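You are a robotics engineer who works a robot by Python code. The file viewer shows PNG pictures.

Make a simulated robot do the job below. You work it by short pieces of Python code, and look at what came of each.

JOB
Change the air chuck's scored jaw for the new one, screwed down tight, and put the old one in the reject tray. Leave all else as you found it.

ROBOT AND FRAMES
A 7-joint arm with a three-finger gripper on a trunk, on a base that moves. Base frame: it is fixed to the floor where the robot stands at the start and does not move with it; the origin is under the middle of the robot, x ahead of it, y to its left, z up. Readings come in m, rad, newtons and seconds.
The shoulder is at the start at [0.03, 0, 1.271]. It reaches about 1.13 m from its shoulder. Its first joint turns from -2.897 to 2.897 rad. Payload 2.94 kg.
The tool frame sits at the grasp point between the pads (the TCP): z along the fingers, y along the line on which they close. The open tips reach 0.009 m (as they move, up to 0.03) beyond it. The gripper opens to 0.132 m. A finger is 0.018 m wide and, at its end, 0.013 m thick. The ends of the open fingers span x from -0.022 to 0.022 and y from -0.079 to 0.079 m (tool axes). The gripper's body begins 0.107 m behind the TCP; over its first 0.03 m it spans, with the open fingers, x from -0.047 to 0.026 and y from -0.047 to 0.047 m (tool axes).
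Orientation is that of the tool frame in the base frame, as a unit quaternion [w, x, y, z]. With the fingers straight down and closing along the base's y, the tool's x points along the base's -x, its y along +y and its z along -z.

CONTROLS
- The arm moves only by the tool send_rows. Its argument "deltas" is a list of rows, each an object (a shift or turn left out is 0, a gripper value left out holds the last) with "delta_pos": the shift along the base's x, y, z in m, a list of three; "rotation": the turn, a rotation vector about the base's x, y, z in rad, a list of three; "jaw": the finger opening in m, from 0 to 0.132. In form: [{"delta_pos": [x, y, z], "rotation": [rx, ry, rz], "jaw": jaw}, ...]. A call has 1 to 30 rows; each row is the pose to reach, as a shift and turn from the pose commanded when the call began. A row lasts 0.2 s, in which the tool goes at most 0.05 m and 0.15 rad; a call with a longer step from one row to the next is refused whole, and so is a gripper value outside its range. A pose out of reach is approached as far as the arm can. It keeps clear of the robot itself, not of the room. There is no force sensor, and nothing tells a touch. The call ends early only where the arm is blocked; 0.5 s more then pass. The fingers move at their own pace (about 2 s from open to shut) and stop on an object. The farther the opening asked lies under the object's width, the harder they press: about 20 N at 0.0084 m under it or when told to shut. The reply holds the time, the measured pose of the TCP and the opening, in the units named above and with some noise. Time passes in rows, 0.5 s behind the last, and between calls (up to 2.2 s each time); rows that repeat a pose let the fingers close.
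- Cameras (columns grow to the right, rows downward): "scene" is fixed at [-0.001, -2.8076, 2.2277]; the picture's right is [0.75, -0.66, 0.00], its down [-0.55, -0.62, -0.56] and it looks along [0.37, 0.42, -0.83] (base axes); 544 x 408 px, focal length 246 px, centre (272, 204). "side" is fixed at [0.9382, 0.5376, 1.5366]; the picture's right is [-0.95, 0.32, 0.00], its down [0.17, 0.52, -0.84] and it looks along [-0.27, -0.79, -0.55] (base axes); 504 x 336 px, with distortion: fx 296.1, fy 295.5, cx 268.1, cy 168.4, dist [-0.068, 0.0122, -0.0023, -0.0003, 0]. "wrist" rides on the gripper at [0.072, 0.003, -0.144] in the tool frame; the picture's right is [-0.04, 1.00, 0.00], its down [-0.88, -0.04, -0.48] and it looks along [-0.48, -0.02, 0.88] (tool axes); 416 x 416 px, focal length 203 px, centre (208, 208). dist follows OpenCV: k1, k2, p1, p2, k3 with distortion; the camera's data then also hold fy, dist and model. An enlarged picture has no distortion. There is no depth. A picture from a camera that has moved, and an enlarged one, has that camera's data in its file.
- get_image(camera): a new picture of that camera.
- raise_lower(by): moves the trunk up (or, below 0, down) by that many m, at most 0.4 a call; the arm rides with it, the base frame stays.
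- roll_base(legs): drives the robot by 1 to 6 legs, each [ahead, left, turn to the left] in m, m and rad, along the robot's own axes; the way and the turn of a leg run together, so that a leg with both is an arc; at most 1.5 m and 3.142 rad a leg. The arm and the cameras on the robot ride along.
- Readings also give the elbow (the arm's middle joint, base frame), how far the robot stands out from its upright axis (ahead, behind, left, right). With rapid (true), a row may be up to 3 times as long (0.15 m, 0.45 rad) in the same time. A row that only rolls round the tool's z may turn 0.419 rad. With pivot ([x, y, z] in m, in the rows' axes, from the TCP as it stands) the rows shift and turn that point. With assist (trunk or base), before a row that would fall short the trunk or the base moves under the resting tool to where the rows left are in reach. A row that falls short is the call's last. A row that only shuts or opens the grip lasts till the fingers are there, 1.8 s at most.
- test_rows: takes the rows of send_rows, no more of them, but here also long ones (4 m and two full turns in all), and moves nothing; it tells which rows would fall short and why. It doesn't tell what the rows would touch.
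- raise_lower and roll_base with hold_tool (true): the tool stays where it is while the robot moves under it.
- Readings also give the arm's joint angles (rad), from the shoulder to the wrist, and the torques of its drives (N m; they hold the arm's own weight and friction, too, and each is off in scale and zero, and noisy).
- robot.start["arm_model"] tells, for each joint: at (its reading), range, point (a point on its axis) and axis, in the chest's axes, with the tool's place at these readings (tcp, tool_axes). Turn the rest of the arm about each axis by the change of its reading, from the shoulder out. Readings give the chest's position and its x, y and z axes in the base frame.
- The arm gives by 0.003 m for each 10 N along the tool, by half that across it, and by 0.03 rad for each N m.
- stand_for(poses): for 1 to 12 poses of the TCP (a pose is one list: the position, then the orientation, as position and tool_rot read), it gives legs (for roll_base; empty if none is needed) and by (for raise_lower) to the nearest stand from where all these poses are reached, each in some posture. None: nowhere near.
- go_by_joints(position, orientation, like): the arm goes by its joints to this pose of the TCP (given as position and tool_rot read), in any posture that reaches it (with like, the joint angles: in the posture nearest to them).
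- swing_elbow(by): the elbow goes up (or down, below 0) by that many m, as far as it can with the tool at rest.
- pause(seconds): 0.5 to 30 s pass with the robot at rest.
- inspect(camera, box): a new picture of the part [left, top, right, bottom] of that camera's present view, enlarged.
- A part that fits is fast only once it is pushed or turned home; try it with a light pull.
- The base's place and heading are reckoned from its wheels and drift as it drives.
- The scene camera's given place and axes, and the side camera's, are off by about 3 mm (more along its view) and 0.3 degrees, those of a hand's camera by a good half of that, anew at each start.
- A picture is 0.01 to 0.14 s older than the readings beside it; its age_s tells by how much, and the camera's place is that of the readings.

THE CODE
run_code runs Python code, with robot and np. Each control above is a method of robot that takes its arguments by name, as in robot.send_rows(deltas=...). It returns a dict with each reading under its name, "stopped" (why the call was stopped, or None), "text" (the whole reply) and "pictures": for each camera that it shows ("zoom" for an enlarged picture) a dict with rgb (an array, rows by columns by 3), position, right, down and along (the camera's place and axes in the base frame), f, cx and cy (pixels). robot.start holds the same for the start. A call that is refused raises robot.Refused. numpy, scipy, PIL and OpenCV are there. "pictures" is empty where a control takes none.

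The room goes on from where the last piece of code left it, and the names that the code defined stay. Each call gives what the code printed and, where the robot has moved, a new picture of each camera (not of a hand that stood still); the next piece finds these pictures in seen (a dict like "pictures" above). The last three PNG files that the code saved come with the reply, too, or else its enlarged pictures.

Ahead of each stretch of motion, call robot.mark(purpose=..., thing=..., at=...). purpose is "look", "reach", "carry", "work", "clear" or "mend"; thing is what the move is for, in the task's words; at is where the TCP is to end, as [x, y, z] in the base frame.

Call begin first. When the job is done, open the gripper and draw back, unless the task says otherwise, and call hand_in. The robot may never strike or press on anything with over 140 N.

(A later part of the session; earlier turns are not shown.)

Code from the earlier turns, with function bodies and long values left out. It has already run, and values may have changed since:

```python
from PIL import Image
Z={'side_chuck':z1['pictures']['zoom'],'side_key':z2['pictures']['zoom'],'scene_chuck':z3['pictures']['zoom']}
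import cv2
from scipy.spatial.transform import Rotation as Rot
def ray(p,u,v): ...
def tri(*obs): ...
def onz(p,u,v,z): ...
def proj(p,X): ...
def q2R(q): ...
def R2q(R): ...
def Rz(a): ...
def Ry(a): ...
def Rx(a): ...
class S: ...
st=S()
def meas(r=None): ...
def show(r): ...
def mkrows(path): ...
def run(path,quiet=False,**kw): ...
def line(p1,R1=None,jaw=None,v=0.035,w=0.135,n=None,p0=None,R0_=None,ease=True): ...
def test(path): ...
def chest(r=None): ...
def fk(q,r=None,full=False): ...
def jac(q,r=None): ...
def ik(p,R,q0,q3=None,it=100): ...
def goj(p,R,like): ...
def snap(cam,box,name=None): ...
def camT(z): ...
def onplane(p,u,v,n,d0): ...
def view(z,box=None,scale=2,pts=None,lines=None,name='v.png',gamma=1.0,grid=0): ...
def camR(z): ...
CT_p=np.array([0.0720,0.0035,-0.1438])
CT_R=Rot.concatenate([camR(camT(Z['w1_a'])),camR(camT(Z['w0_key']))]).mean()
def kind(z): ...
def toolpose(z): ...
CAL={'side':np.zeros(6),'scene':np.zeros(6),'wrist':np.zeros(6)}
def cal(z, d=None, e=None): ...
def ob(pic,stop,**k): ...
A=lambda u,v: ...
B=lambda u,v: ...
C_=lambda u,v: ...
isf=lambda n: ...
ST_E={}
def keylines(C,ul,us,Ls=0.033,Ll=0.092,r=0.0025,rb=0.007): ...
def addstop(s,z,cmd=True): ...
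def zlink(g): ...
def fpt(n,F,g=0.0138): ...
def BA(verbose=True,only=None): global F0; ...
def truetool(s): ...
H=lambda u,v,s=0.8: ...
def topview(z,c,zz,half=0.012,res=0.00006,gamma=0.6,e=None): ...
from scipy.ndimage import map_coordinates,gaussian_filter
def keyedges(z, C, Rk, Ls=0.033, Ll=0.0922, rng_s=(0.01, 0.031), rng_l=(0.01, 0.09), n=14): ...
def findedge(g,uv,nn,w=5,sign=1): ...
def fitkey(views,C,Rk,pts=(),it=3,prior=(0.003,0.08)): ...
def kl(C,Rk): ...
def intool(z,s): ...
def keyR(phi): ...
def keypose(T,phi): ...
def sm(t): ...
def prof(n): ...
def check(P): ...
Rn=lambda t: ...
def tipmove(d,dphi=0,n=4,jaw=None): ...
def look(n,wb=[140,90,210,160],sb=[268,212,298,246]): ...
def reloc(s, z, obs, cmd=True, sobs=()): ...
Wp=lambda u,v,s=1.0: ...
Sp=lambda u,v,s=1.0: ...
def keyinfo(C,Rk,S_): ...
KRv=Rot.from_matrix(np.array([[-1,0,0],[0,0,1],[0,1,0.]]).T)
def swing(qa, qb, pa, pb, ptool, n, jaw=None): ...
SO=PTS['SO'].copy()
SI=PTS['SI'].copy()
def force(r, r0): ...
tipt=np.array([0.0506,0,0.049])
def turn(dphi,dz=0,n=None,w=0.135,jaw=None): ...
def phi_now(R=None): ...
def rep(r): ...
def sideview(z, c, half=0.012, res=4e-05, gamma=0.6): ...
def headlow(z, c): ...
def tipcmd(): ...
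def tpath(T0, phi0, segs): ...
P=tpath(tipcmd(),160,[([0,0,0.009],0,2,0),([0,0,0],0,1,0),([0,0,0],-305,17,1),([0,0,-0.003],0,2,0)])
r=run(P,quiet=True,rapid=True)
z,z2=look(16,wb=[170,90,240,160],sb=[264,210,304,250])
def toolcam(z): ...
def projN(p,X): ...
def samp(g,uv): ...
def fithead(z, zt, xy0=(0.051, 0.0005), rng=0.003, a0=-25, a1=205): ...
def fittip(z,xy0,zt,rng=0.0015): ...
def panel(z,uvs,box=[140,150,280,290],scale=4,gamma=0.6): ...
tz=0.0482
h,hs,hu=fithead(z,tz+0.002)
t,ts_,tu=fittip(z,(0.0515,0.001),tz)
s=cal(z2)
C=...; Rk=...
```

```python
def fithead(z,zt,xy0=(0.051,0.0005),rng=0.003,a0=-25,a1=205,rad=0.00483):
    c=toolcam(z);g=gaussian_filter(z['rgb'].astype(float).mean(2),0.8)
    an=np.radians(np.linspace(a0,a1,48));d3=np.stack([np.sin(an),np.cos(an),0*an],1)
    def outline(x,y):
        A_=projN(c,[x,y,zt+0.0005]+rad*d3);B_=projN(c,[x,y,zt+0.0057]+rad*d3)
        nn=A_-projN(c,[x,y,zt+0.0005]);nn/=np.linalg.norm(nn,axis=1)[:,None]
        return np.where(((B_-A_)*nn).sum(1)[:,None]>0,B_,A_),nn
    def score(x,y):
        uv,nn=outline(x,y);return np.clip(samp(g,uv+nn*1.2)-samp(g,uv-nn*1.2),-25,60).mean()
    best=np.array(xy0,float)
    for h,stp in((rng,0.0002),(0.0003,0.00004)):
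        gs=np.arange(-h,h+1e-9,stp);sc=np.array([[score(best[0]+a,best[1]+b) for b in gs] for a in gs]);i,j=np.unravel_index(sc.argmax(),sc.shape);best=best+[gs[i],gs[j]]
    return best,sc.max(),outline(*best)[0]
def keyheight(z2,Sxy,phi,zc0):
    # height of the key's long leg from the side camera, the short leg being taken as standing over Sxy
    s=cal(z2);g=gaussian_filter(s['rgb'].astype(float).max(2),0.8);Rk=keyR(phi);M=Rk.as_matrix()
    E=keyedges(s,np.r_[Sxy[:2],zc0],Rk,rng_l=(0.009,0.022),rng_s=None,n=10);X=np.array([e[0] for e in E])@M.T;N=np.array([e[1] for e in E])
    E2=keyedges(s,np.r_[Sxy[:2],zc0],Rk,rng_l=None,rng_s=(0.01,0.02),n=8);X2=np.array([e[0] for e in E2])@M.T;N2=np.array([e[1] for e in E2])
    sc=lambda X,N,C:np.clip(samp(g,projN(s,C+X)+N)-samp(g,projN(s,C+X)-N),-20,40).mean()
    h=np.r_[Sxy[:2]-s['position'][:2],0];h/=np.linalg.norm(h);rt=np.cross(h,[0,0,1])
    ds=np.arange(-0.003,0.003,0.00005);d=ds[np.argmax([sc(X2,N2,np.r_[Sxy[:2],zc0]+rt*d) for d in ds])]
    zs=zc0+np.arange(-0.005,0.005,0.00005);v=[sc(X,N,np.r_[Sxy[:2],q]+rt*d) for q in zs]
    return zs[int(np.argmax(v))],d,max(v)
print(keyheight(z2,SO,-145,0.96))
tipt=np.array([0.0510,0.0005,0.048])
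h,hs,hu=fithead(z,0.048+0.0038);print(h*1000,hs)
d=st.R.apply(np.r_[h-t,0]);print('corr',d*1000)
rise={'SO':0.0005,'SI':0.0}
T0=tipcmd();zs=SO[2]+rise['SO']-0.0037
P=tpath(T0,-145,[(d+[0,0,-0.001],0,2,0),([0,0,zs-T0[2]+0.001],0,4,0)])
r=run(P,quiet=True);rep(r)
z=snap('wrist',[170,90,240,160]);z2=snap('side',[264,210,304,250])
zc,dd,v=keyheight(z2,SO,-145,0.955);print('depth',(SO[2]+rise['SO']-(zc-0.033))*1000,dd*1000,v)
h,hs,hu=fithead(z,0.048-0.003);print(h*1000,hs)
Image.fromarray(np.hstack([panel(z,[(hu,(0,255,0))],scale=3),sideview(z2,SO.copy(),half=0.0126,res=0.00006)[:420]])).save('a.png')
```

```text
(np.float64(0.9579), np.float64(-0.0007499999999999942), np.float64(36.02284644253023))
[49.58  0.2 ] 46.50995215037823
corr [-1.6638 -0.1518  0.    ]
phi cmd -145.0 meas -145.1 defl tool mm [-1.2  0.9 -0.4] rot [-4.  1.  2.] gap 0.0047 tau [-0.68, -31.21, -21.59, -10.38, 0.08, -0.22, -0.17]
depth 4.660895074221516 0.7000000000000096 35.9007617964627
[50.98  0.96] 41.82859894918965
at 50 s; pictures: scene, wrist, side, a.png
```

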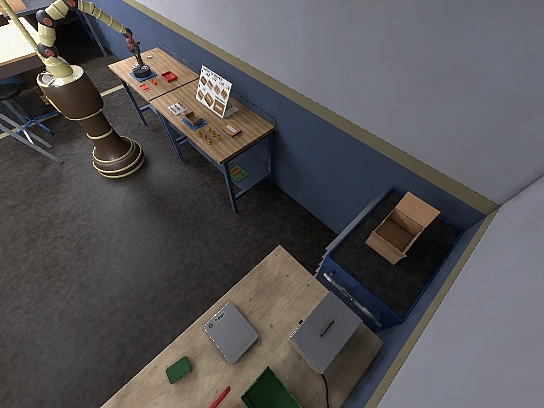

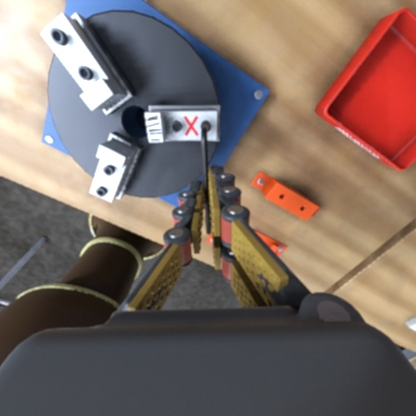

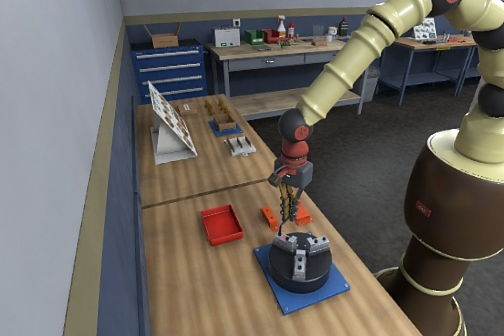

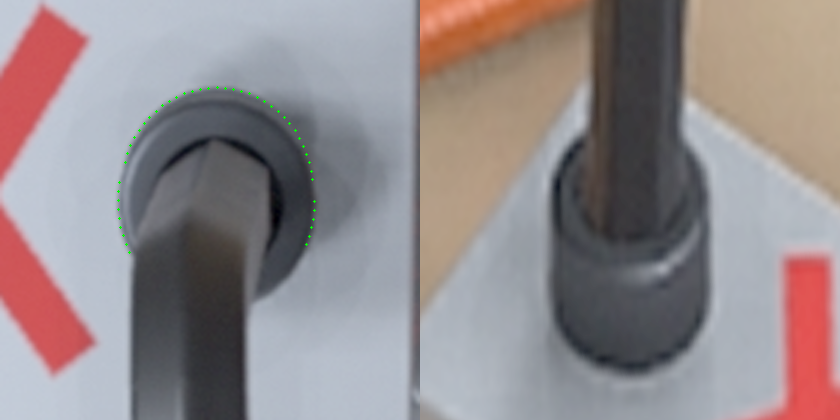

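```python
def headrise(z2,S_,lo=-0.001,hi=0.016,full=False):
    s=cal(z2);g=gaussian_filter(s['rgb'].astype(float).mean(2),0.8)
    h=np.r_[S_[:2]-s['position'][:2],0];h/=np.linalg.norm(h);rt=np.cross(h,[0,0,1]);rad=0.00483
    a=np.radians(np.r_[np.linspace(-75,-42,6),np.linspace(42,75,6)])
    dn=np.outer(np.sin(a),rt)-np.outer(np.cos(a),h);df=np.outer(np.sin(a),rt)+np.outer(np.cos(a),h)
    X=np.vstack([rad*dn+[0,0,-0.0057],rad*df+[0,0,-0.0004],[rad*rt*k+[0,0,-q] for k in(-1,1) for q in(0.002,0.003,0.004)]])
    def nrm(D):
        t=np.cross(D,[0,0,1]);u=projN(s,S_+t*0.001)-projN(s,S_);n=np.stack([u[:,1],-u[:,0]],1);n/=np.linalg.norm(n,axis=1)[:,None]
        return n*np.sign((n*(projN(s,S_+D*0.001)-projN(s,S_))).sum(1))[:,None]
    N=nrm(np.vstack([dn,df,[rt*k for k in(-1,1) for q in range(3)]]))
    zs=np.arange(lo,hi,0.00004);ds=np.arange(-0.0012,0.00121,0.0001)
    C=S_+zs[:,None,None,None]*np.array([0,0,1.])+ds[None,:,None,None]*rt+X[None,None]
    uv=projN(s,C);sc=np.clip(samp(g,uv+N*1.2)-samp(g,uv-N*1.2),-20,60).mean(2)
    i,j=np.unravel_index(sc.argmax(),sc.shape)
    return (zs[i],ds[j],sc.max()) if full else zs[i]
for k in('side_bad','side_bad2','s13b','s14b','s15b','s16'):print(k,np.array(headrise(Z[k],SO,full=True))*[1000,1000,1],np.array(headrise(Z[k],SI,full=True))*[1000,1000,1])
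SS={'SO':SO,'SI':SI};PITCH=0.001
def stroke(n,phi0,phi1,rows=30,dzx=0.0):
    T0=tipcmd();T1=np.r_[SS[n][:2],T0[2]];P=[]
    for t in prof(rows):
        T=T0+(T1-T0)*sm(t*5)+[0,0,(PITCH*(phi1-phi0)/360+dzx)*t];R=keyR(phi0+(phi1-phi0)*t)*KRv.inv();P.append((T-R.apply(tipt),R,None))
    robot.mark(purpose='work',thing=st.what,at=list(map(float,P[-1][0])))
    r=run(P,quiet=True,rapid=True);st.phi=phi1;rep(r);return r
st.what="scored jaw's outer screw (unscrew)"
r=stroke('SO',-145,160)
z=snap('wrist',[170,90,240,160]);z2=snap('side',[264,210,304,250]);Z['s17']=z2
print('rise',np.array(headrise(z2,SO,full=True))*[1000,1000,1]);print(keyheight(z2,SO,160,0.955))
h,hs,hu=fithead(z,0.048-0.003);print(h*1000,hs)
Image.fromarray(np.hstack([panel(z,[(hu,(0,255,0))],scale=3),sideview(z2,SO.copy(),half=0.0126,res=0.00006)[:420]])).save('a.png')
```

```text
side_bad [ 0.24    0.1    56.2616] [ 0.12    0.3    51.3943]
side_bad2 [ 0.32    0.     53.6089] [ 0.2    0.1   35.601]
s13b [ 0.32    0.     54.8187] [ 0.12    0.2    47.1985]
s14b [ 0.28   -0.1    57.2045] [ 0.12   0.    54.201]
s15b [ 0.88  -0.1   56.458] [ 0.12    0.     52.4985]
s16 [ 1.08   -0.2    56.3325] [ 0.16    0.2    57.4382]
phi cmd 160.0 meas 159.6 defl tool mm [-0.  -1.   1.2] rot [-2. -2.  7.] gap 0.0047 tau [-1.25, -31.35, -23.08, -11.37, -0.21, -0.61, -0.08]
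rise [ 1.68   -0.1    57.9919]
(np.float64(0.95405), np.float64(0.00040000000000000886), np.float64(40.0))
[50.78  0.36] 34.76781818329075
at 56 s; pictures: scene, wrist, side, a.png
```

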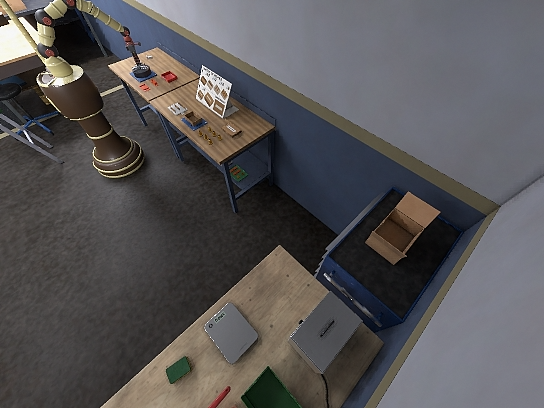

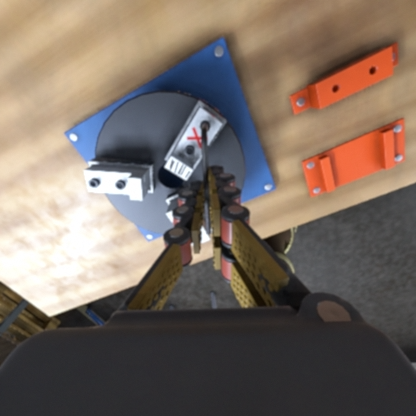

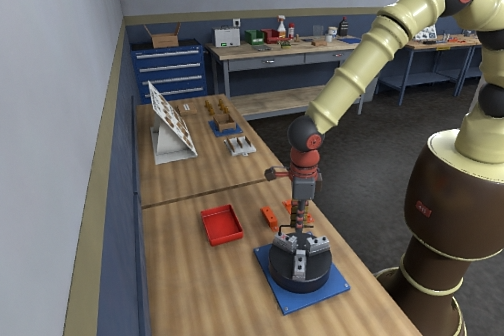

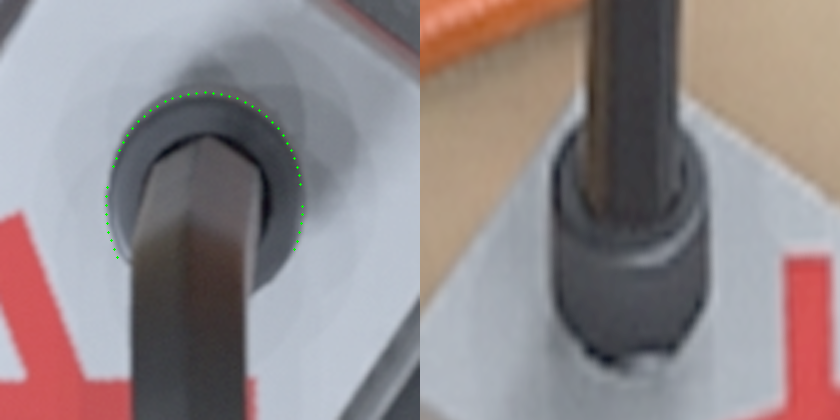

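```python
BASE={'SO':0.00028,'SI':0.00014};rise['SO']=0.0014
st.tip=np.array([0.0510,0.0005]);st.off={}
WB=[170,90,240,160];SBX={'SO':[264,208,304,248],'SI':[270,211,310,251]}
def goto_hover(n,phi,lift=0.0095,rows=17,clear=0.003,extra=0.0):
    T0=tipcmd();zt=SS[n][2]+rise[n]+clear
    T1=np.r_[SS[n][:2]+st.off.get((n,round(phi)),np.zeros(2)),zt];top=max(T0[2]+lift,zt+0.002)+extra
    P=tpath(T0,st.phi,[([0,0,top-T0[2]],0,2,0),([0,0,0],0,1,0),(np.r_[T1[:2]-T0[:2],0],phi-st.phi,rows,1),([0,0,zt-top],0,2,0)])
    robot.mark(purpose='work',thing=st.what,at=list(map(float,P[-1][0])))
    r=run(P,quiet=True,rapid=True);st.phi=phi;return r
def measure(n,clear=0.003):
    z=snap('wrist',WB);h,hs,hu=fithead(z,tipt[2]+clear);t,ts,tu=fittip(z,st.tip,tipt[2])
    st.pan=panel(z,[(hu,(0,255,0)),(tu,(255,255,0))],scale=2.5)
    print(' head',(h*1000).round(2),round(hs),'tip',(t*1000).round(2),round(ts));return h,hs,t,ts
def seat(n,h,t,depth=0.0043):
    d=st.R.apply(np.r_[h-t,0]);T0=tipcmd();zs=SS[n][2]+rise[n]-depth;st.tip=t
    P=tpath(T0,st.phi,[(d+[0,0,-0.001],0,2 if np.linalg.norm(d)>0.0004 else 1,0),([0,0,zs-T0[2]+0.001],0,3,0)])
    r=run(P,quiet=True);st.off[(n,round(st.phi))]=tipcmd()[:2]-SS[n][:2]
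    z2=snap('side',SBX[n]);zc,dd,v=keyheight(z2,SS[n],st.phi,zs+0.034);dep=SS[n][2]+rise[n]-(zc-0.033)
    print(' seated depth %.1f (side %.1f, score %d)'%(dep*1000,dd*1000,v));st.z2=z2;return dep
def getrise(n):
    z2=snap('side',SBX[n]);q=headrise(z2,SS[n],lo=rise[n]-0.002,hi=rise[n]+0.003,full=True);st.z2=z2
    print(' rise %.2f (side %.1f score %d)'%((q[0]-BASE[n])*1000,q[1]*1000,q[2]));return q[0]-BASE[n]
def cycle(n,pa,pb,pans,hover=True):
    if hover:
        r=goto_hover(n,pa)
        if r['stopped']:return False
    h,hs,t,ts=measure(n);pans.append(st.pan)
    if hs<25 or ts<12 or np.linalg.norm(h-t)>0.0025:print('check');return False
    dep=seat(n,h,t)
    if dep<0.0033:print('not seated');return False
    r=stroke(n,pa,pb)
    if r['stopped']:return False
    new=getrise(n);exp=rise[n]+PITCH*(abs(pb-pa)-5)*np.sign(pb-pa)/360;rise[n]=new
    pans.append(sideview(st.z2,SS[n]+[0,0,0.002],half=0.014,res=0.00008)[:350,:350])
    if abs(new-exp)>0.00045:print('rise differs',exp);return False
    return True
def sheet(pans,name='a.png',cols=4):
    pans=[p[:350,:350] for p in pans];pans=[np.pad(p,((0,350-p.shape[0]),(0,350-p.shape[1]),(0,0))) for p in pans]
    while len(pans)%cols and len(pans)>cols:pans.append(np.zeros_like(pans[0]))
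    Image.fromarray(np.vstack([np.hstack(pans[i:i+cols]) for i in range(0,len(pans),cols)])).save(name)
st.off[('SO',-145)]=np.array([-0.0009,0.0004])
pans=[]
for i in range(2):
    if not cycle('SO',-145,160,pans):break
sheet(pans)
```

```text
head [51.14  1.28] 45 tip [51.27  0.43] 23
 seated depth 4.2 (side 0.4, score 34)
phi cmd 160.0 meas 159.8 defl tool mm [-0.3 -0.2  0.2] rot [2. 2. 3.] gap 0.0047 tau [-0.68, -30.27, -21.75, -10.33, -0.34, -0.23, -0.07]
 rise 2.16 (side 0.1 score 59)
 head [51.5   0.36] 43 tip [51.2   0.13] 24
 seated depth 4.2 (side 0.0, score 34)
phi cmd 160.0 meas 160.1 defl tool mm [-2.   0.   0.5] rot [-0. -2. -1.] gap 0.0047 tau [0.65, -31.41, -23.71, -12.1, -0.25, -1.02, -0.08]
 rise 3.04 (side 0.0 score 56)
at 81 s; pictures: scene, wrist, side, a.png
```

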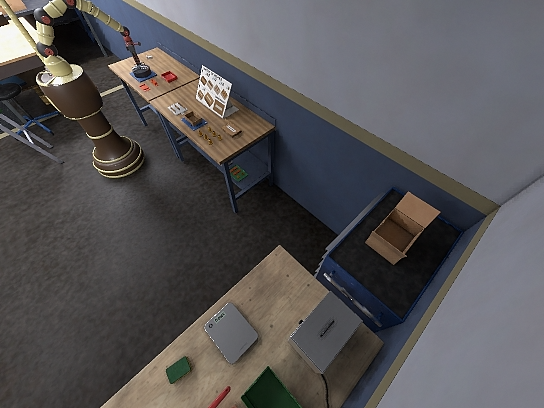

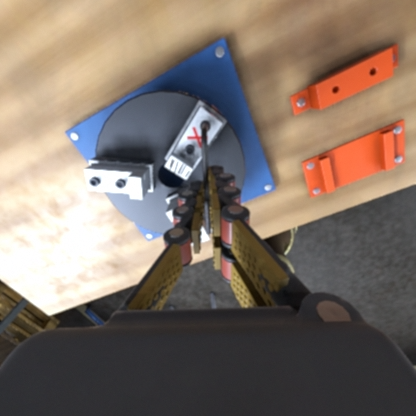

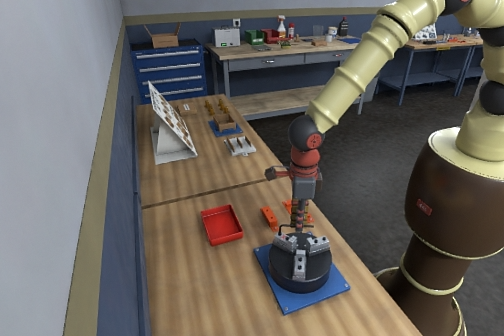

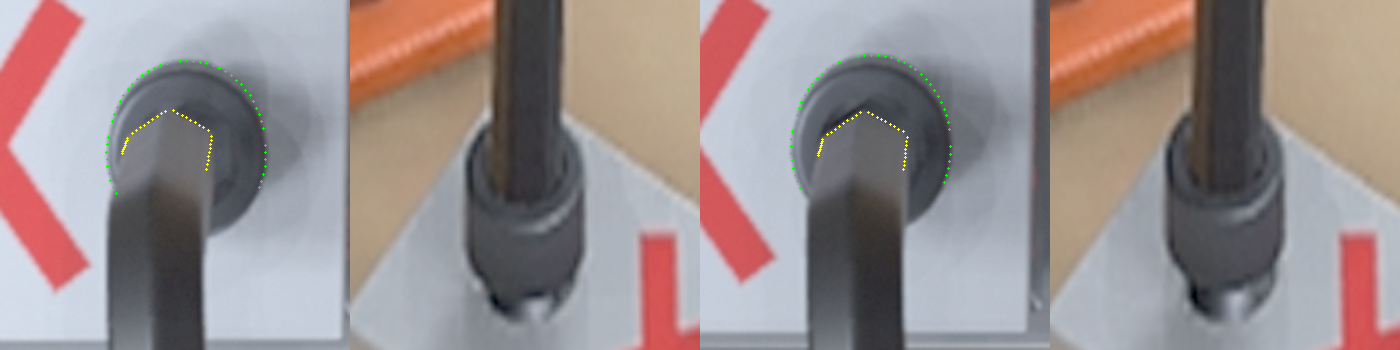

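```python
pans=[]
for i in range(4):
    if not cycle('SO',-145,160,pans):break
sheet(pans)
```

```text
head [51.18  0.08] 45 tip [51.37  0.4 ] 27
 seated depth 1.9 (side 0.1, score 34)
not seated
at 87 s; pictures: scene, wrist, side, a.png
```

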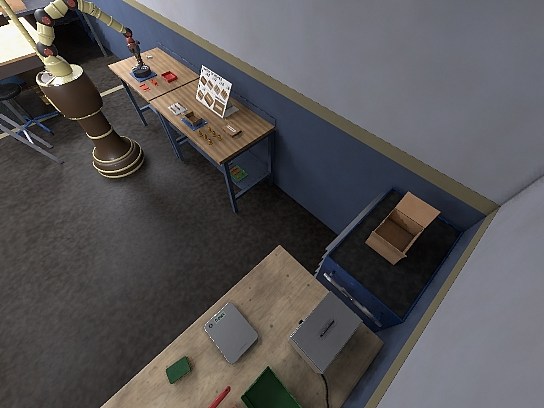

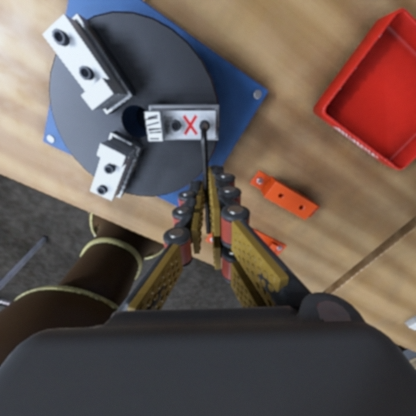

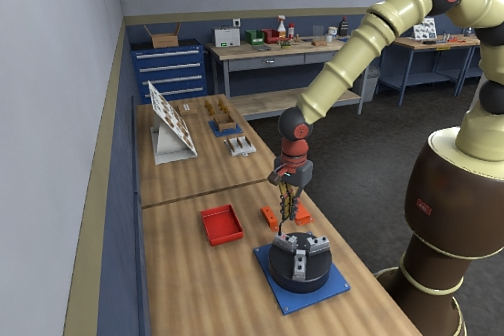

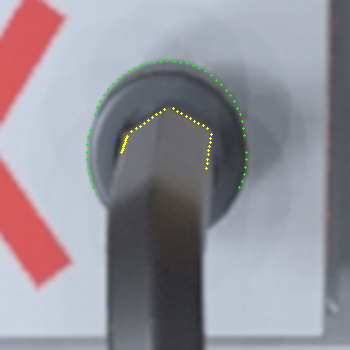

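```python
rep(st.last)
z=snap('wrist',WB);z2=snap('side',SBX['SO'])
h,hs,hu=fithead(z,0.047);t,ts,tu=fittip(z,st.tip,0.047);print(h*1000,t*1000,headrise(z2,SO,full=True))
Image.fromarray(np.hstack([panel(z,[]),panel(z,[(hu,(0,255,0)),(tu,(255,255,0))]),sideview(z2,SO+[0,0,0.002],half=0.014,res=0.00005)])).save('a.png')
```

```text
phi cmd -145.0 meas -145.0 defl tool mm [-0.2  0.7 -1.9] rot [ 1.  4. -0.] gap 0.0047 tau [-1.46, -29.08, -21.94, -11.15, 0.18, -0.64, -0.07]
[51.26 -0.12] [51.5   0.06] (np.float64(0.0033999999999999994), np.float64(6.505213034913027e-19), np.float64(57.53266537582773))
at 87 s; pictures: a.png
```

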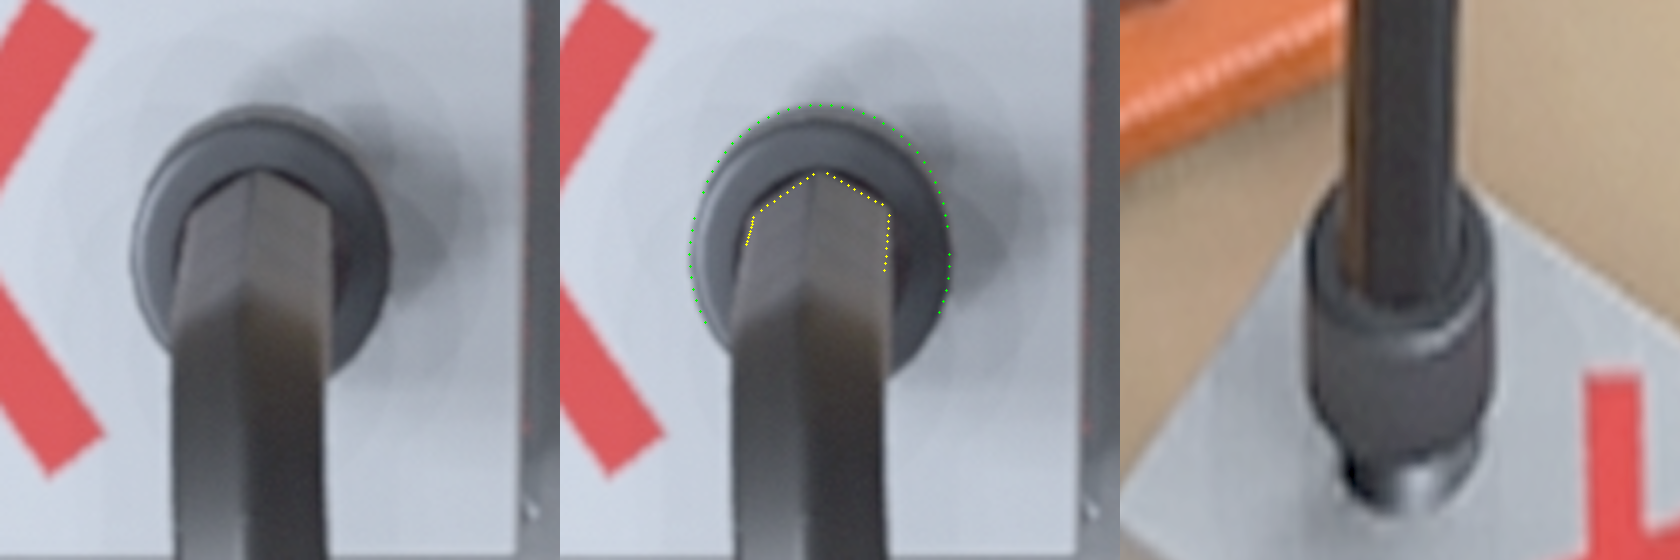

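```python
def depthnow(n):
    z2=snap('side',SBX[n]);zc,dd,v=keyheight(z2,SS[n],st.phi,tipcmd()[2]+0.034);dep=SS[n][2]+rise[n]-(zc-0.033);st.z2=z2
    print(' depth %.1f (side %.1f, score %d)'%(dep*1000,dd*1000,v));return dep
def rock(n,d):
    r=run(tpath(tipcmd(),st.phi,[([0,0,0],d,max(2,int(abs(d)/4)),0)]),quiet=True);st.phi+=d;rep(r);return depthnow(n)
dep=rock('SO',-8)
```

```text
phi cmd -153.0 meas -152.8 defl tool mm [-1.3  0.3 -1.2] rot [-0.  2. -3.] gap 0.0047 tau [-2.18, -30.42, -22.2, -10.89, 0.27, -0.67, -0.08]
 depth 1.4 (side 0.4, score 33)
at 88 s; pictures: scene, wrist, side, 148_zoom.png
```

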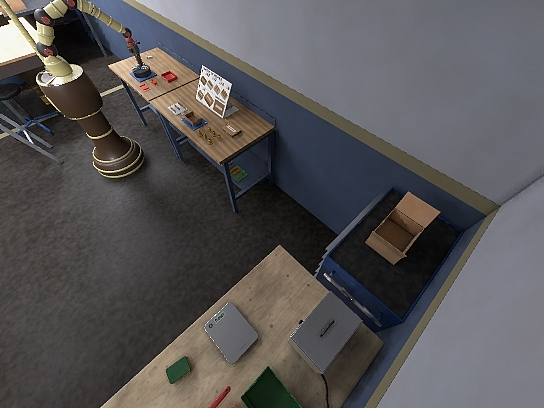

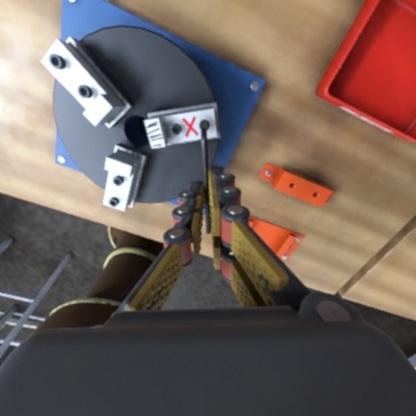

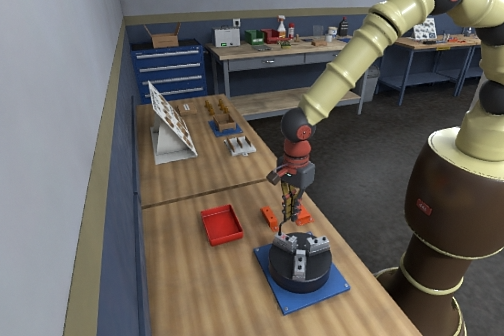

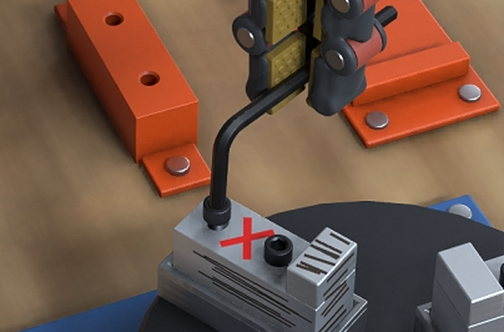

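```python
dep=rock('SO',20)
z=snap('wrist',WB);z2=st.z2
Image.fromarray(np.hstack([panel(z,[],scale=3),sideview(z2,SO+[0,0,0.002],half=0.0126,res=0.00006)[:420]])).save('a.png')
```

```text
phi cmd -133.0 meas -132.9 defl tool mm [ 0.1 -0.1  1.1] rot [ 2.  1. -2.] gap 0.0047 tau [-1.4, -32.62, -23.89, -11.86, -0.1, -0.33, -0.08]
 depth 5.0 (side 0.6, score 32)
at 89 s; pictures: scene, wrist, side, a.png
```

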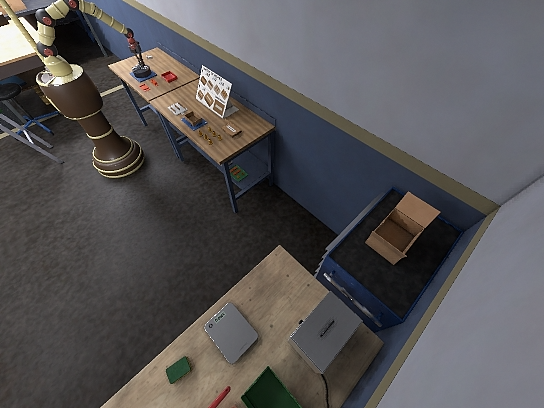

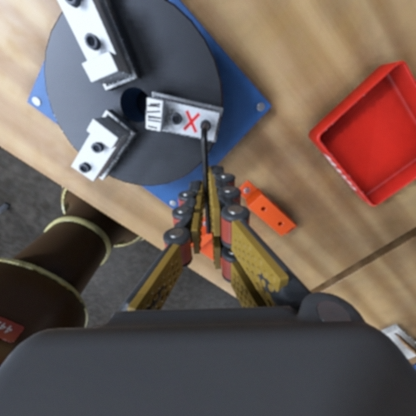

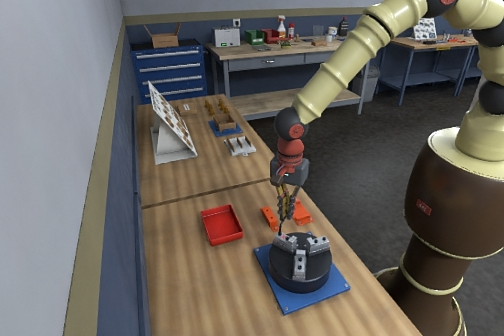

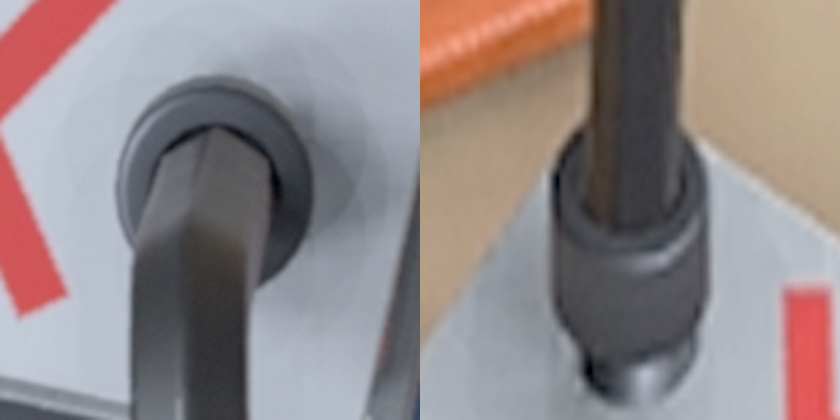

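```python
def cycle(n,pa,pb,pans,hover=True):
    sg=np.sign(pb-pa)
    if hover:
        r=goto_hover(n,pa)
        if r['stopped']:return False
    h,hs,t,ts=measure(n);pan=st.pan
    if hs<25 or ts<12 or np.linalg.norm(h-t)>0.0025:print('check');pans.append(pan);return False
    dep=seat(n,h,t);k=0
    while dep<0.0031 and k<2:
        dep=rock(n,10*sg);k+=1
    if dep<0.0031:print('not seated');pans.append(pan);return False
    pa=st.phi
    r=stroke(n,pa,pb)
    if r['stopped']:return False
    new=getrise(n);exp=rise[n]+PITCH*(pb-pa)/360;rise[n]=new
    pans.append(sideview(st.z2,SS[n]+[0,0,0.002],half=0.014,res=0.00008)[:350,:350])
    if abs(new-exp)>0.0004:print('rise differs',exp);return False
    return True
r=stroke('SO',-133,160);rise['SO']=getrise('SO')
st.off[('SO',-141)]=st.off[('SO',-145)]
pans=[]
for i in range(4):
    if not cycle('SO',-141,160,pans):break
sheet(pans)
```

```text
phi cmd 160.0 meas 160.0 defl tool mm [-0.  -2.5 -0.2] rot [ 3. -5.  1.] gap 0.0047 tau [-0.58, -30.93, -22.32, -10.71, -0.22, -0.58, -0.07]
 rise 3.72 (side -0.4 score 55)
 head [50.62  0.28] 48 tip [51.34  1.8 ] 23
 seated depth 5.3 (side 0.7, score 34)
phi cmd 160.0 meas 159.9 defl tool mm [ 0.1  0.5 -0.5] rot [ 1. -4.  3.] gap 0.0047 tau [0.94, -31.4, -24.19, -12.12, -0.34, -0.59, -0.11]
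 rise 4.08 (side -0.5 score 54)
rise differs 0.004556111111111118
at 109 s; pictures: scene, wrist, side, a.png
```

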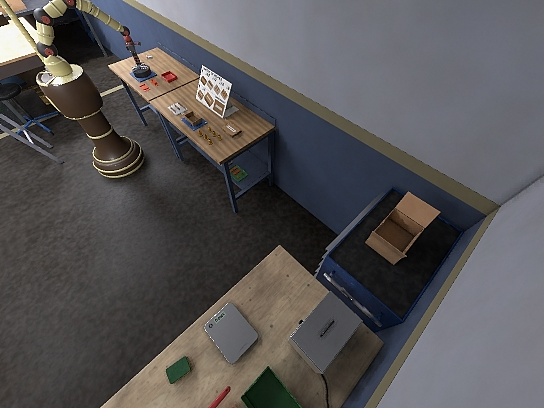

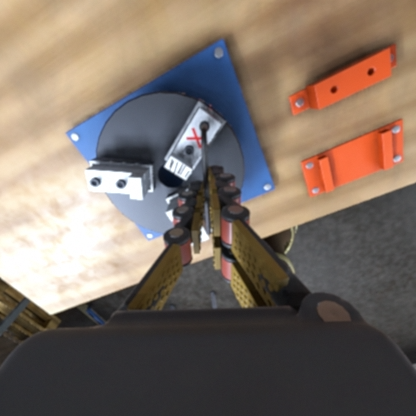

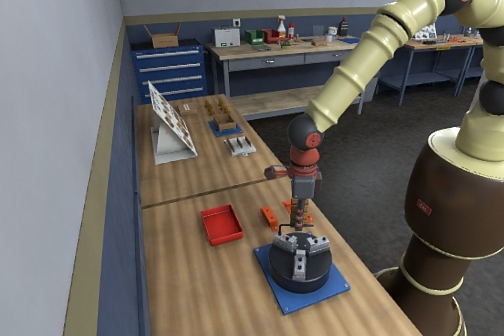

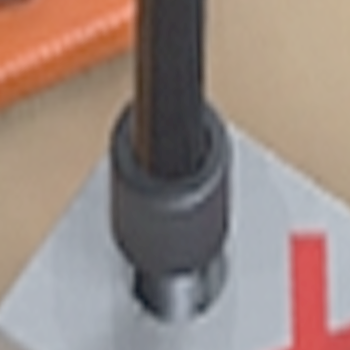

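```python
z=snap('wrist',[160,100,240,180]);z2=snap('side',SBX['SO'])
tp,tR=toolpose(z);zt=tp[2]-SO[2]
h,hs,hu=fithead(z,zt-0.004,a0=-25,a1=205)
pSI=tR.inv().apply(SI-tp);h2,hs2,hu2=fithead(z,zt,xy0=pSI[:2],a0=0,a1=350)
d=keyR(160)*KRv.inv();dw=d.apply(np.r_[h-h2,0]);print(h*1000,hs,h2*1000,hs2,'SO offset',(dw-(SO-SI))[:2]*1000)
S2=SO+np.r_[(dw-(SO-SI))[:2],0];print(np.array(headrise(z2,S2,full=True))*[1000,1000,1])
Image.fromarray(np.hstack([panel(z,[(hu,(0,255,0)),(hu2,(255,255,0))],box=[90,60,310,330],scale=2.2)[:560],sideview(z2,SO+[0,0,0.002],half=0.014,res=0.00005)[:560]])).save('a.png')
```

```text
[50.94 -0.2 ] 41.31206963091474 [ 29.7389 -15.9093] 19.28863679907282 SO offset [ 0.5477 -0.303 ]
[ 4.32    0.2    54.5584]
at 109 s; pictures: a.png
```

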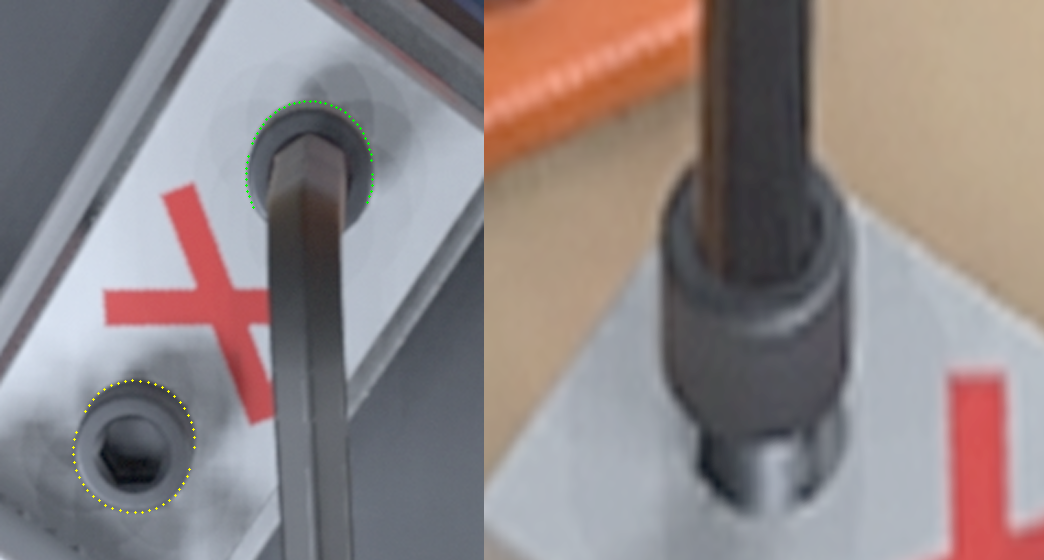

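```python
rise['SO']=0.004
def hexangle(z,c,e=None,rads=(0.0022,0.0030),dz=-0.001):
    zc=cal(z,e=e);g=gaussian_filter(z['rgb'].astype(float).mean(2),0.7);out=[]
    best=None
    for dx in np.arange(-0.0012,0.0013,0.0001):
      for dy in np.arange(-0.0012,0.0013,0.0001):
        for ap in(0.0025,0.0026,0.0027):
          A_=np.radians(np.arange(0,60,1.0))[:,None,None]+np.radians(30+60*np.arange(6))[None,:,None];t=np.linspace(-0.0011,0.0011,7)[None,None,:]
          def P(a):return np.stack([c[0]+dx+a*np.cos(A_)-t*np.sin(A_),c[1]+dy+a*np.sin(A_)+t*np.cos(A_),c[2]+dz+0*A_+0*t],-1)
          s=(samp(g,projN(zc,P(ap+0.00015)))-samp(g,projN(zc,P(ap-0.00015)))).mean((1,2));i=s.argmax()
          if best is None or s[i]>best[0]:best=(s[i],i,dx,dy,ap)
    return best
print(hexangle(Z['w10b'],SI,ST_E[10]),hexangle(Z['w11'],SI,ST_E[11]),hexangle(z,SI))
ims=[topview(zz,SI,SI[2]-0.001,half=0.007,res=0.000035,gamma=0.45,e=e) for zz,e in((Z['w10b'],ST_E[10]),(Z['w11'],ST_E[11]),(z,None))]
Image.fromarray(np.hstack(ims)).save('a.png')
```

```text
(np.float64(14.641196000457517), np.int64(15), np.float64(-0.0009999999999999998), np.float64(0.0006000000000000009), 0.0026) (np.float64(13.341419490342627), np.int64(19), np.float64(-0.0009999999999999998), np.float64(0.0001000000000000007), 0.0027) (np.float64(12.19028424905836), np.int64(44), np.float64(-0.0006999999999999997), np.float64(0.0012000000000000012), 0.0027)
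at 109 s; pictures: a.png
```

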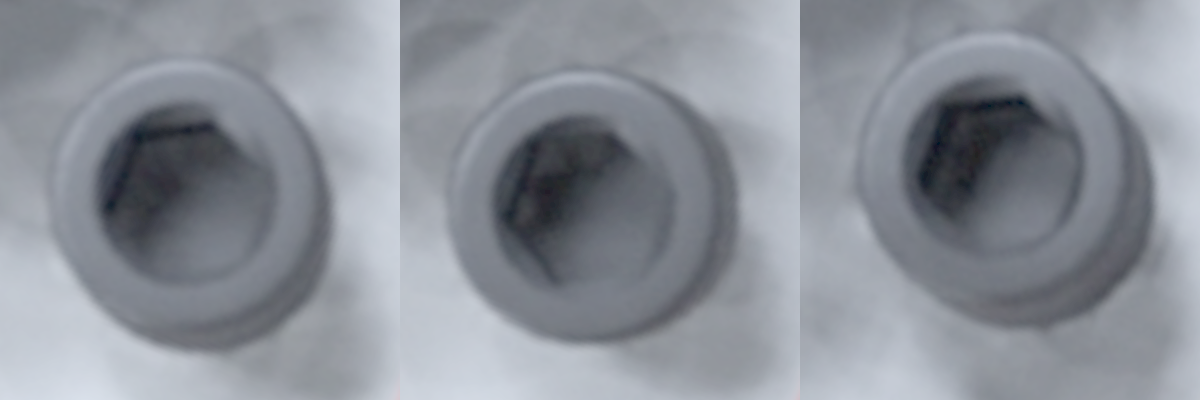

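```python
st.what="scored jaw's inner screw (unscrew)"
st.off[('SI',-113)]=np.array([-0.0003,0.0002])
r=goto_hover('SI',-113,lift=0.009,rows=16);rep(r)
h,hs,t,ts=measure('SI');pans=[st.pan]
if hs>25 and ts>12 and np.linalg.norm(h-t)<0.0025:
    dep=seat('SI',h,t)
    z=snap('wrist',WB);pans+=[panel(z,[],scale=2.5),sideview(st.z2,SI+[0,0,0.002],half=0.014,res=0.00008),sideview(st.z2,SO+[0,0,0.002],half=0.014,res=0.00008)]
    rep(st.last)
sheet(pans)
```

```text
phi cmd -113.0 meas -113.1 defl tool mm [0.1 1.1 0.4] rot [0. 0. 2.] gap 0.0047 tau [-0.47, -32.68, -22.8, -10.92, -0.12, -0.22, -0.14]
 head [50.82  0.6 ] 21 tip [52.81  0.15] 14
at 113 s; pictures: scene, wrist, side, a.png
```

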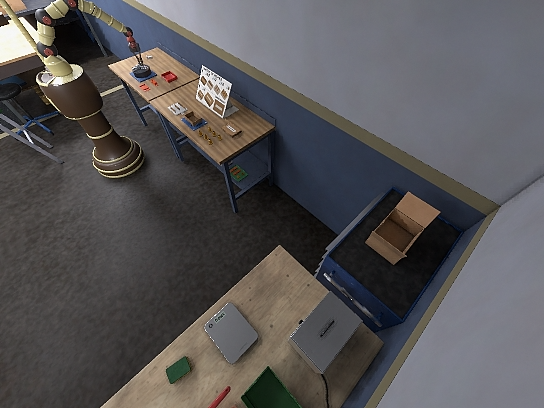

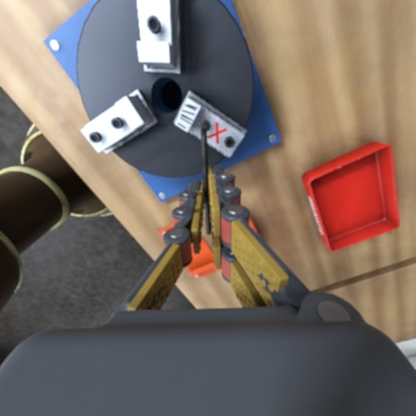

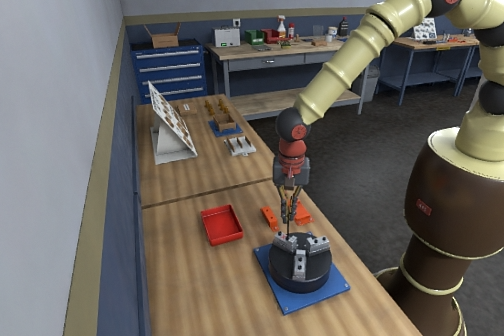

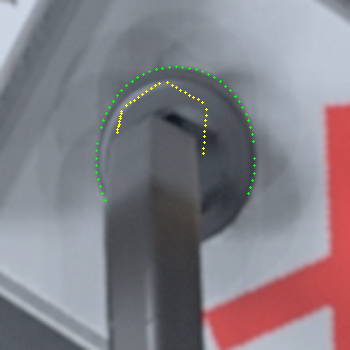

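```python
def fittip(z,xy0,zt,rx=0.0007,ry=0.0025):
    c=toolcam(z);gs_=[gaussian_filter(z['rgb'][:,:,k].astype(float),0.7) for k in range(3)]
    rc=0.0025/np.cos(np.pi/6);V=np.array([[rc*np.cos(k*np.pi/3),rc*np.sin(k*np.pi/3),0] for k in(-1,0,1,2)])
    ts=np.linspace(0.1,0.9,9)[:,None]
    def outline(x,y):
        T=np.array([x,y,zt]);Cn=np.array([0.0510,-0.0002,zt-0.033]);up=(Cn-T)*0.6
        segs=[(T+V[0],T+V[1]),(T+V[1],T+V[2]),(T+V[2],T+V[3]),(T+V[0]+up*0.7,T+V[0]),(T+V[1],T+V[1]+up)]
        U=[];N=[]
        for a,b in segs:
            U.append(projN(c,a+(b-a)*ts));d=U[-1][-1]-U[-1][0];d/=np.linalg.norm(d);N.append(np.tile([d[1],-d[0]],(9,1)))
        return np.vstack(U),np.vstack(N)
    def score(x,y):
        uv,nn=outline(x,y);D=np.stack([samp(g,uv+nn)-samp(g,uv-nn) for g in gs_],1)
        return np.clip(np.linalg.norm(D,axis=1),0,22).mean()
    best=np.array([xy0[0],0.0005])
    for hx,hy,stp in((rx,ry,0.0001),(0.00012,0.00012,0.00003)):
        gx=np.arange(-hx,hx+1e-9,stp);gy=np.arange(-hy,hy+1e-9,stp);sc=np.array([[score(best[0]+a,best[1]+b) for b in gy] for a in gx]);i,j=np.unravel_index(sc.argmax(),sc.shape);best=best+[gx[i],gy[j]]
    return best,sc.max(),outline(*best)[0]
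z=snap('wrist',WB);z2=snap('side',SBX['SI'])
h,hs,hu=fithead(z,tipt[2]+0.003);t,ts,tu=fittip(z,st.tip,tipt[2]);print(h*1000,hs,t*1000,ts)
Image.fromarray(np.hstack([panel(z,[],gamma=0.9),panel(z,[(hu,(0,255,0)),(tu,(255,255,0))],gamma=0.9),sideview(z2,SI+[0,0,0.002],half=0.014,res=0.00005)])).save('a.png')
```

```text
[50.82  0.6 ] 20.934777374301614 [52.1  -0.63] 15.31781851934468
at 113 s; pictures: a.png
```

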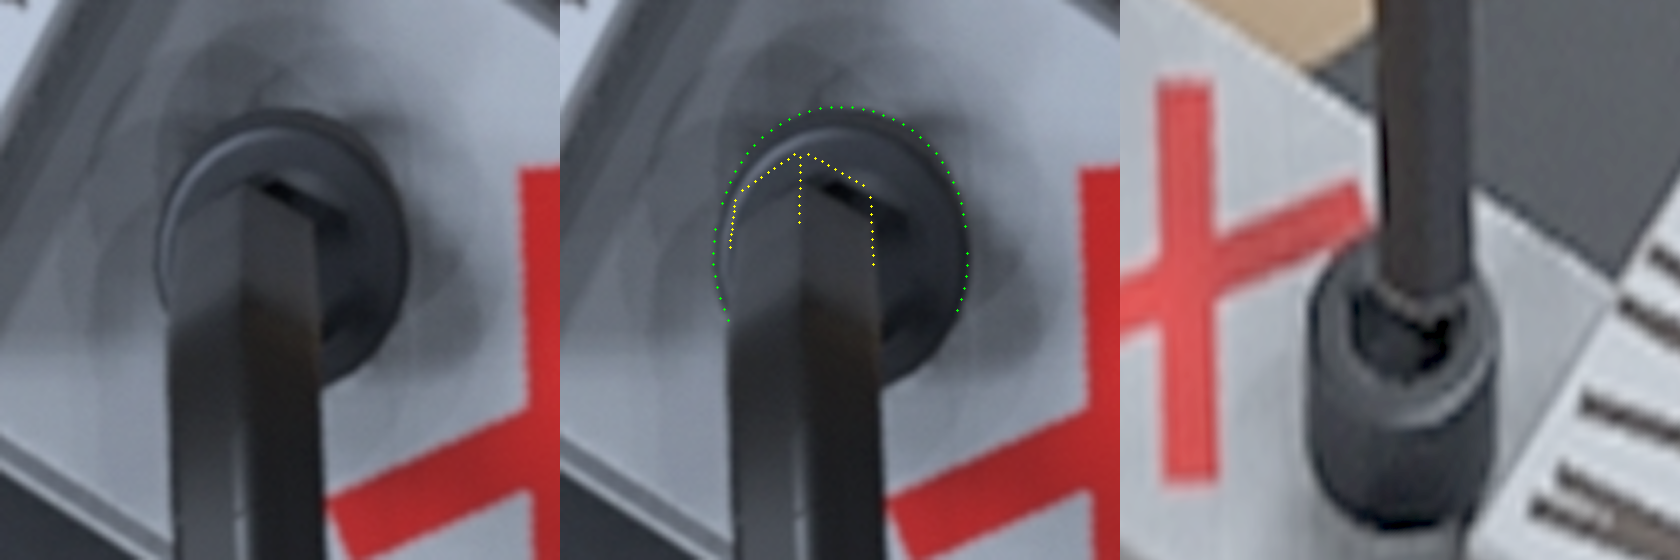

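```python
def measure(n,clear=0.003):
    z=snap('wrist',WB);h,hs,hu=fithead(z,tipt[2]+clear);t,ts,tu=fittip(z,(st.tipx,0),tipt[2],rx=0.0003)
    st.pan=panel(z,[(hu,(0,255,0)),(tu,(255,255,0))],scale=2.5)
    print(' head',(h*1000).round(2),round(hs),'tip',(t*1000).round(2),round(ts));return h,hs,t,ts
st.tipx=0.0511
h,hs,t,ts=measure('SI');pans=[st.pan]
if abs(t[1]+0.00045)<0.0003:
    dep=seat('SI',h,t);rep(st.last)
    z=snap('wrist',WB);pans+=[panel(z,[],scale=2.5),sideview(st.z2,SI+[0,0,0.002],half=0.014,res=0.00008),sideview(st.z2,SO+[0,0,0.002],half=0.014,res=0.00008)]
sheet(pans)
```

```text
head [50.82  0.6 ] 20 tip [51.   -0.63] 14
 seated depth 8.3 (side -0.5, score 39)
phi cmd -113.0 meas -112.8 defl tool mm [-0.8  0.7  0.3] rot [ 1.  3. -3.] gap 0.0047 tau [0.71, -32.38, -23.19, -10.92, -0.52, -0.14, -0.01]
at 115 s; pictures: scene, wrist, side, a.png
```

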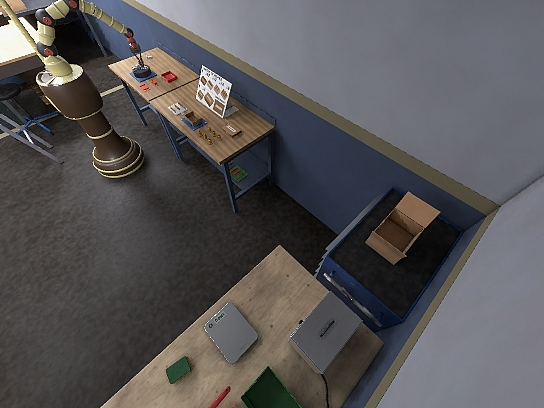

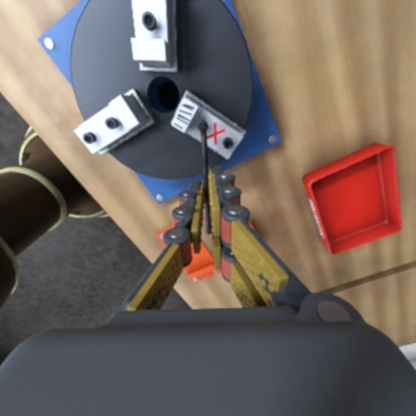

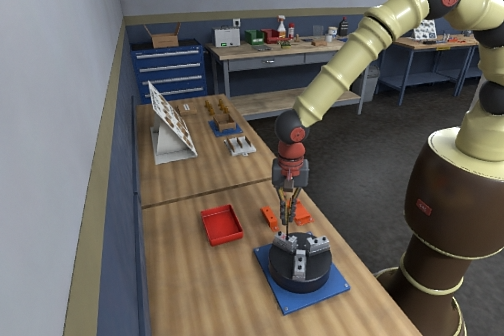

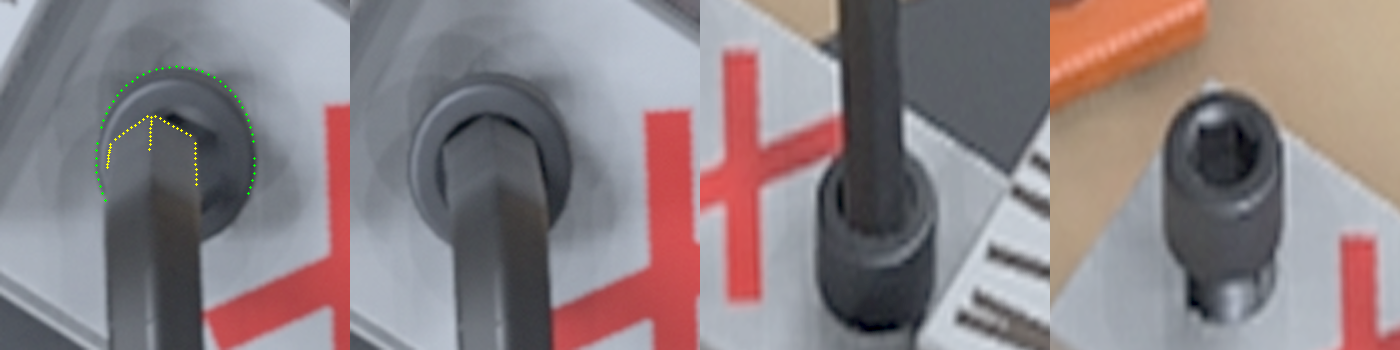

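```python
tipt=np.array([0.0511,0.0,0.048])
robot.mark(purpose='work',thing=st.what,at=list(map(float,turn(60)[-1][0])))
for d in(8,8,14,30):
    r=run(tpath(tipcmd(),st.phi,[([0,0,0],d,max(3,int(d/6)),0)]),quiet=True);st.phi+=d;rep(r)
    z=snap('wrist',WB);h,hs,hu=fithead(z,0.044);print('  head',h*1000)
dep=depthnow('SI');getrise('SI')
sheet([panel(z,[],scale=2.5),sideview(st.z2,SI+[0,0,0.002],half=0.014,res=0.00008)])
```

```text
phi cmd -105.0 meas -105.1 defl tool mm [-0.5  0.6 -0.6] rot [-2. -1.  2.] gap 0.0047 tau [1.54, -32.64, -23.08, -11.25, -0.47, 0.06, -0.1]
  head [51.26 -0.76]
phi cmd -97.0 meas -97.1 defl tool mm [-0.1  0.6 -0.1] rot [-3.  0.  1.] gap 0.0047 tau [1.57, -32.78, -24.23, -11.69, -0.55, -0.16, -0.11]
  head [51.34 -0.76]
phi cmd -83.0 meas -82.9 defl tool mm [0.6 0.6 0.1] rot [ 3.  3. -1.] gap 0.0047 tau [0.79, -33.31, -23.9, -11.78, -0.46, -0.49, -0.08]
  head [51.34 -0.48]
phi cmd -53.0 meas -52.9 defl tool mm [-0.6 -0.1  0.8] rot [ 0.  0. -2.] gap 0.0047 tau [1.09, -34.96, -24.98, -13.37, -0.62, -0.56, -0.05]
  head [51.82 -0.08]
 depth 3.5 (side -0.5, score 40)
 rise -0.34 (side 0.2 score 56)
at 119 s; pictures: scene, wrist, side, a.png
```

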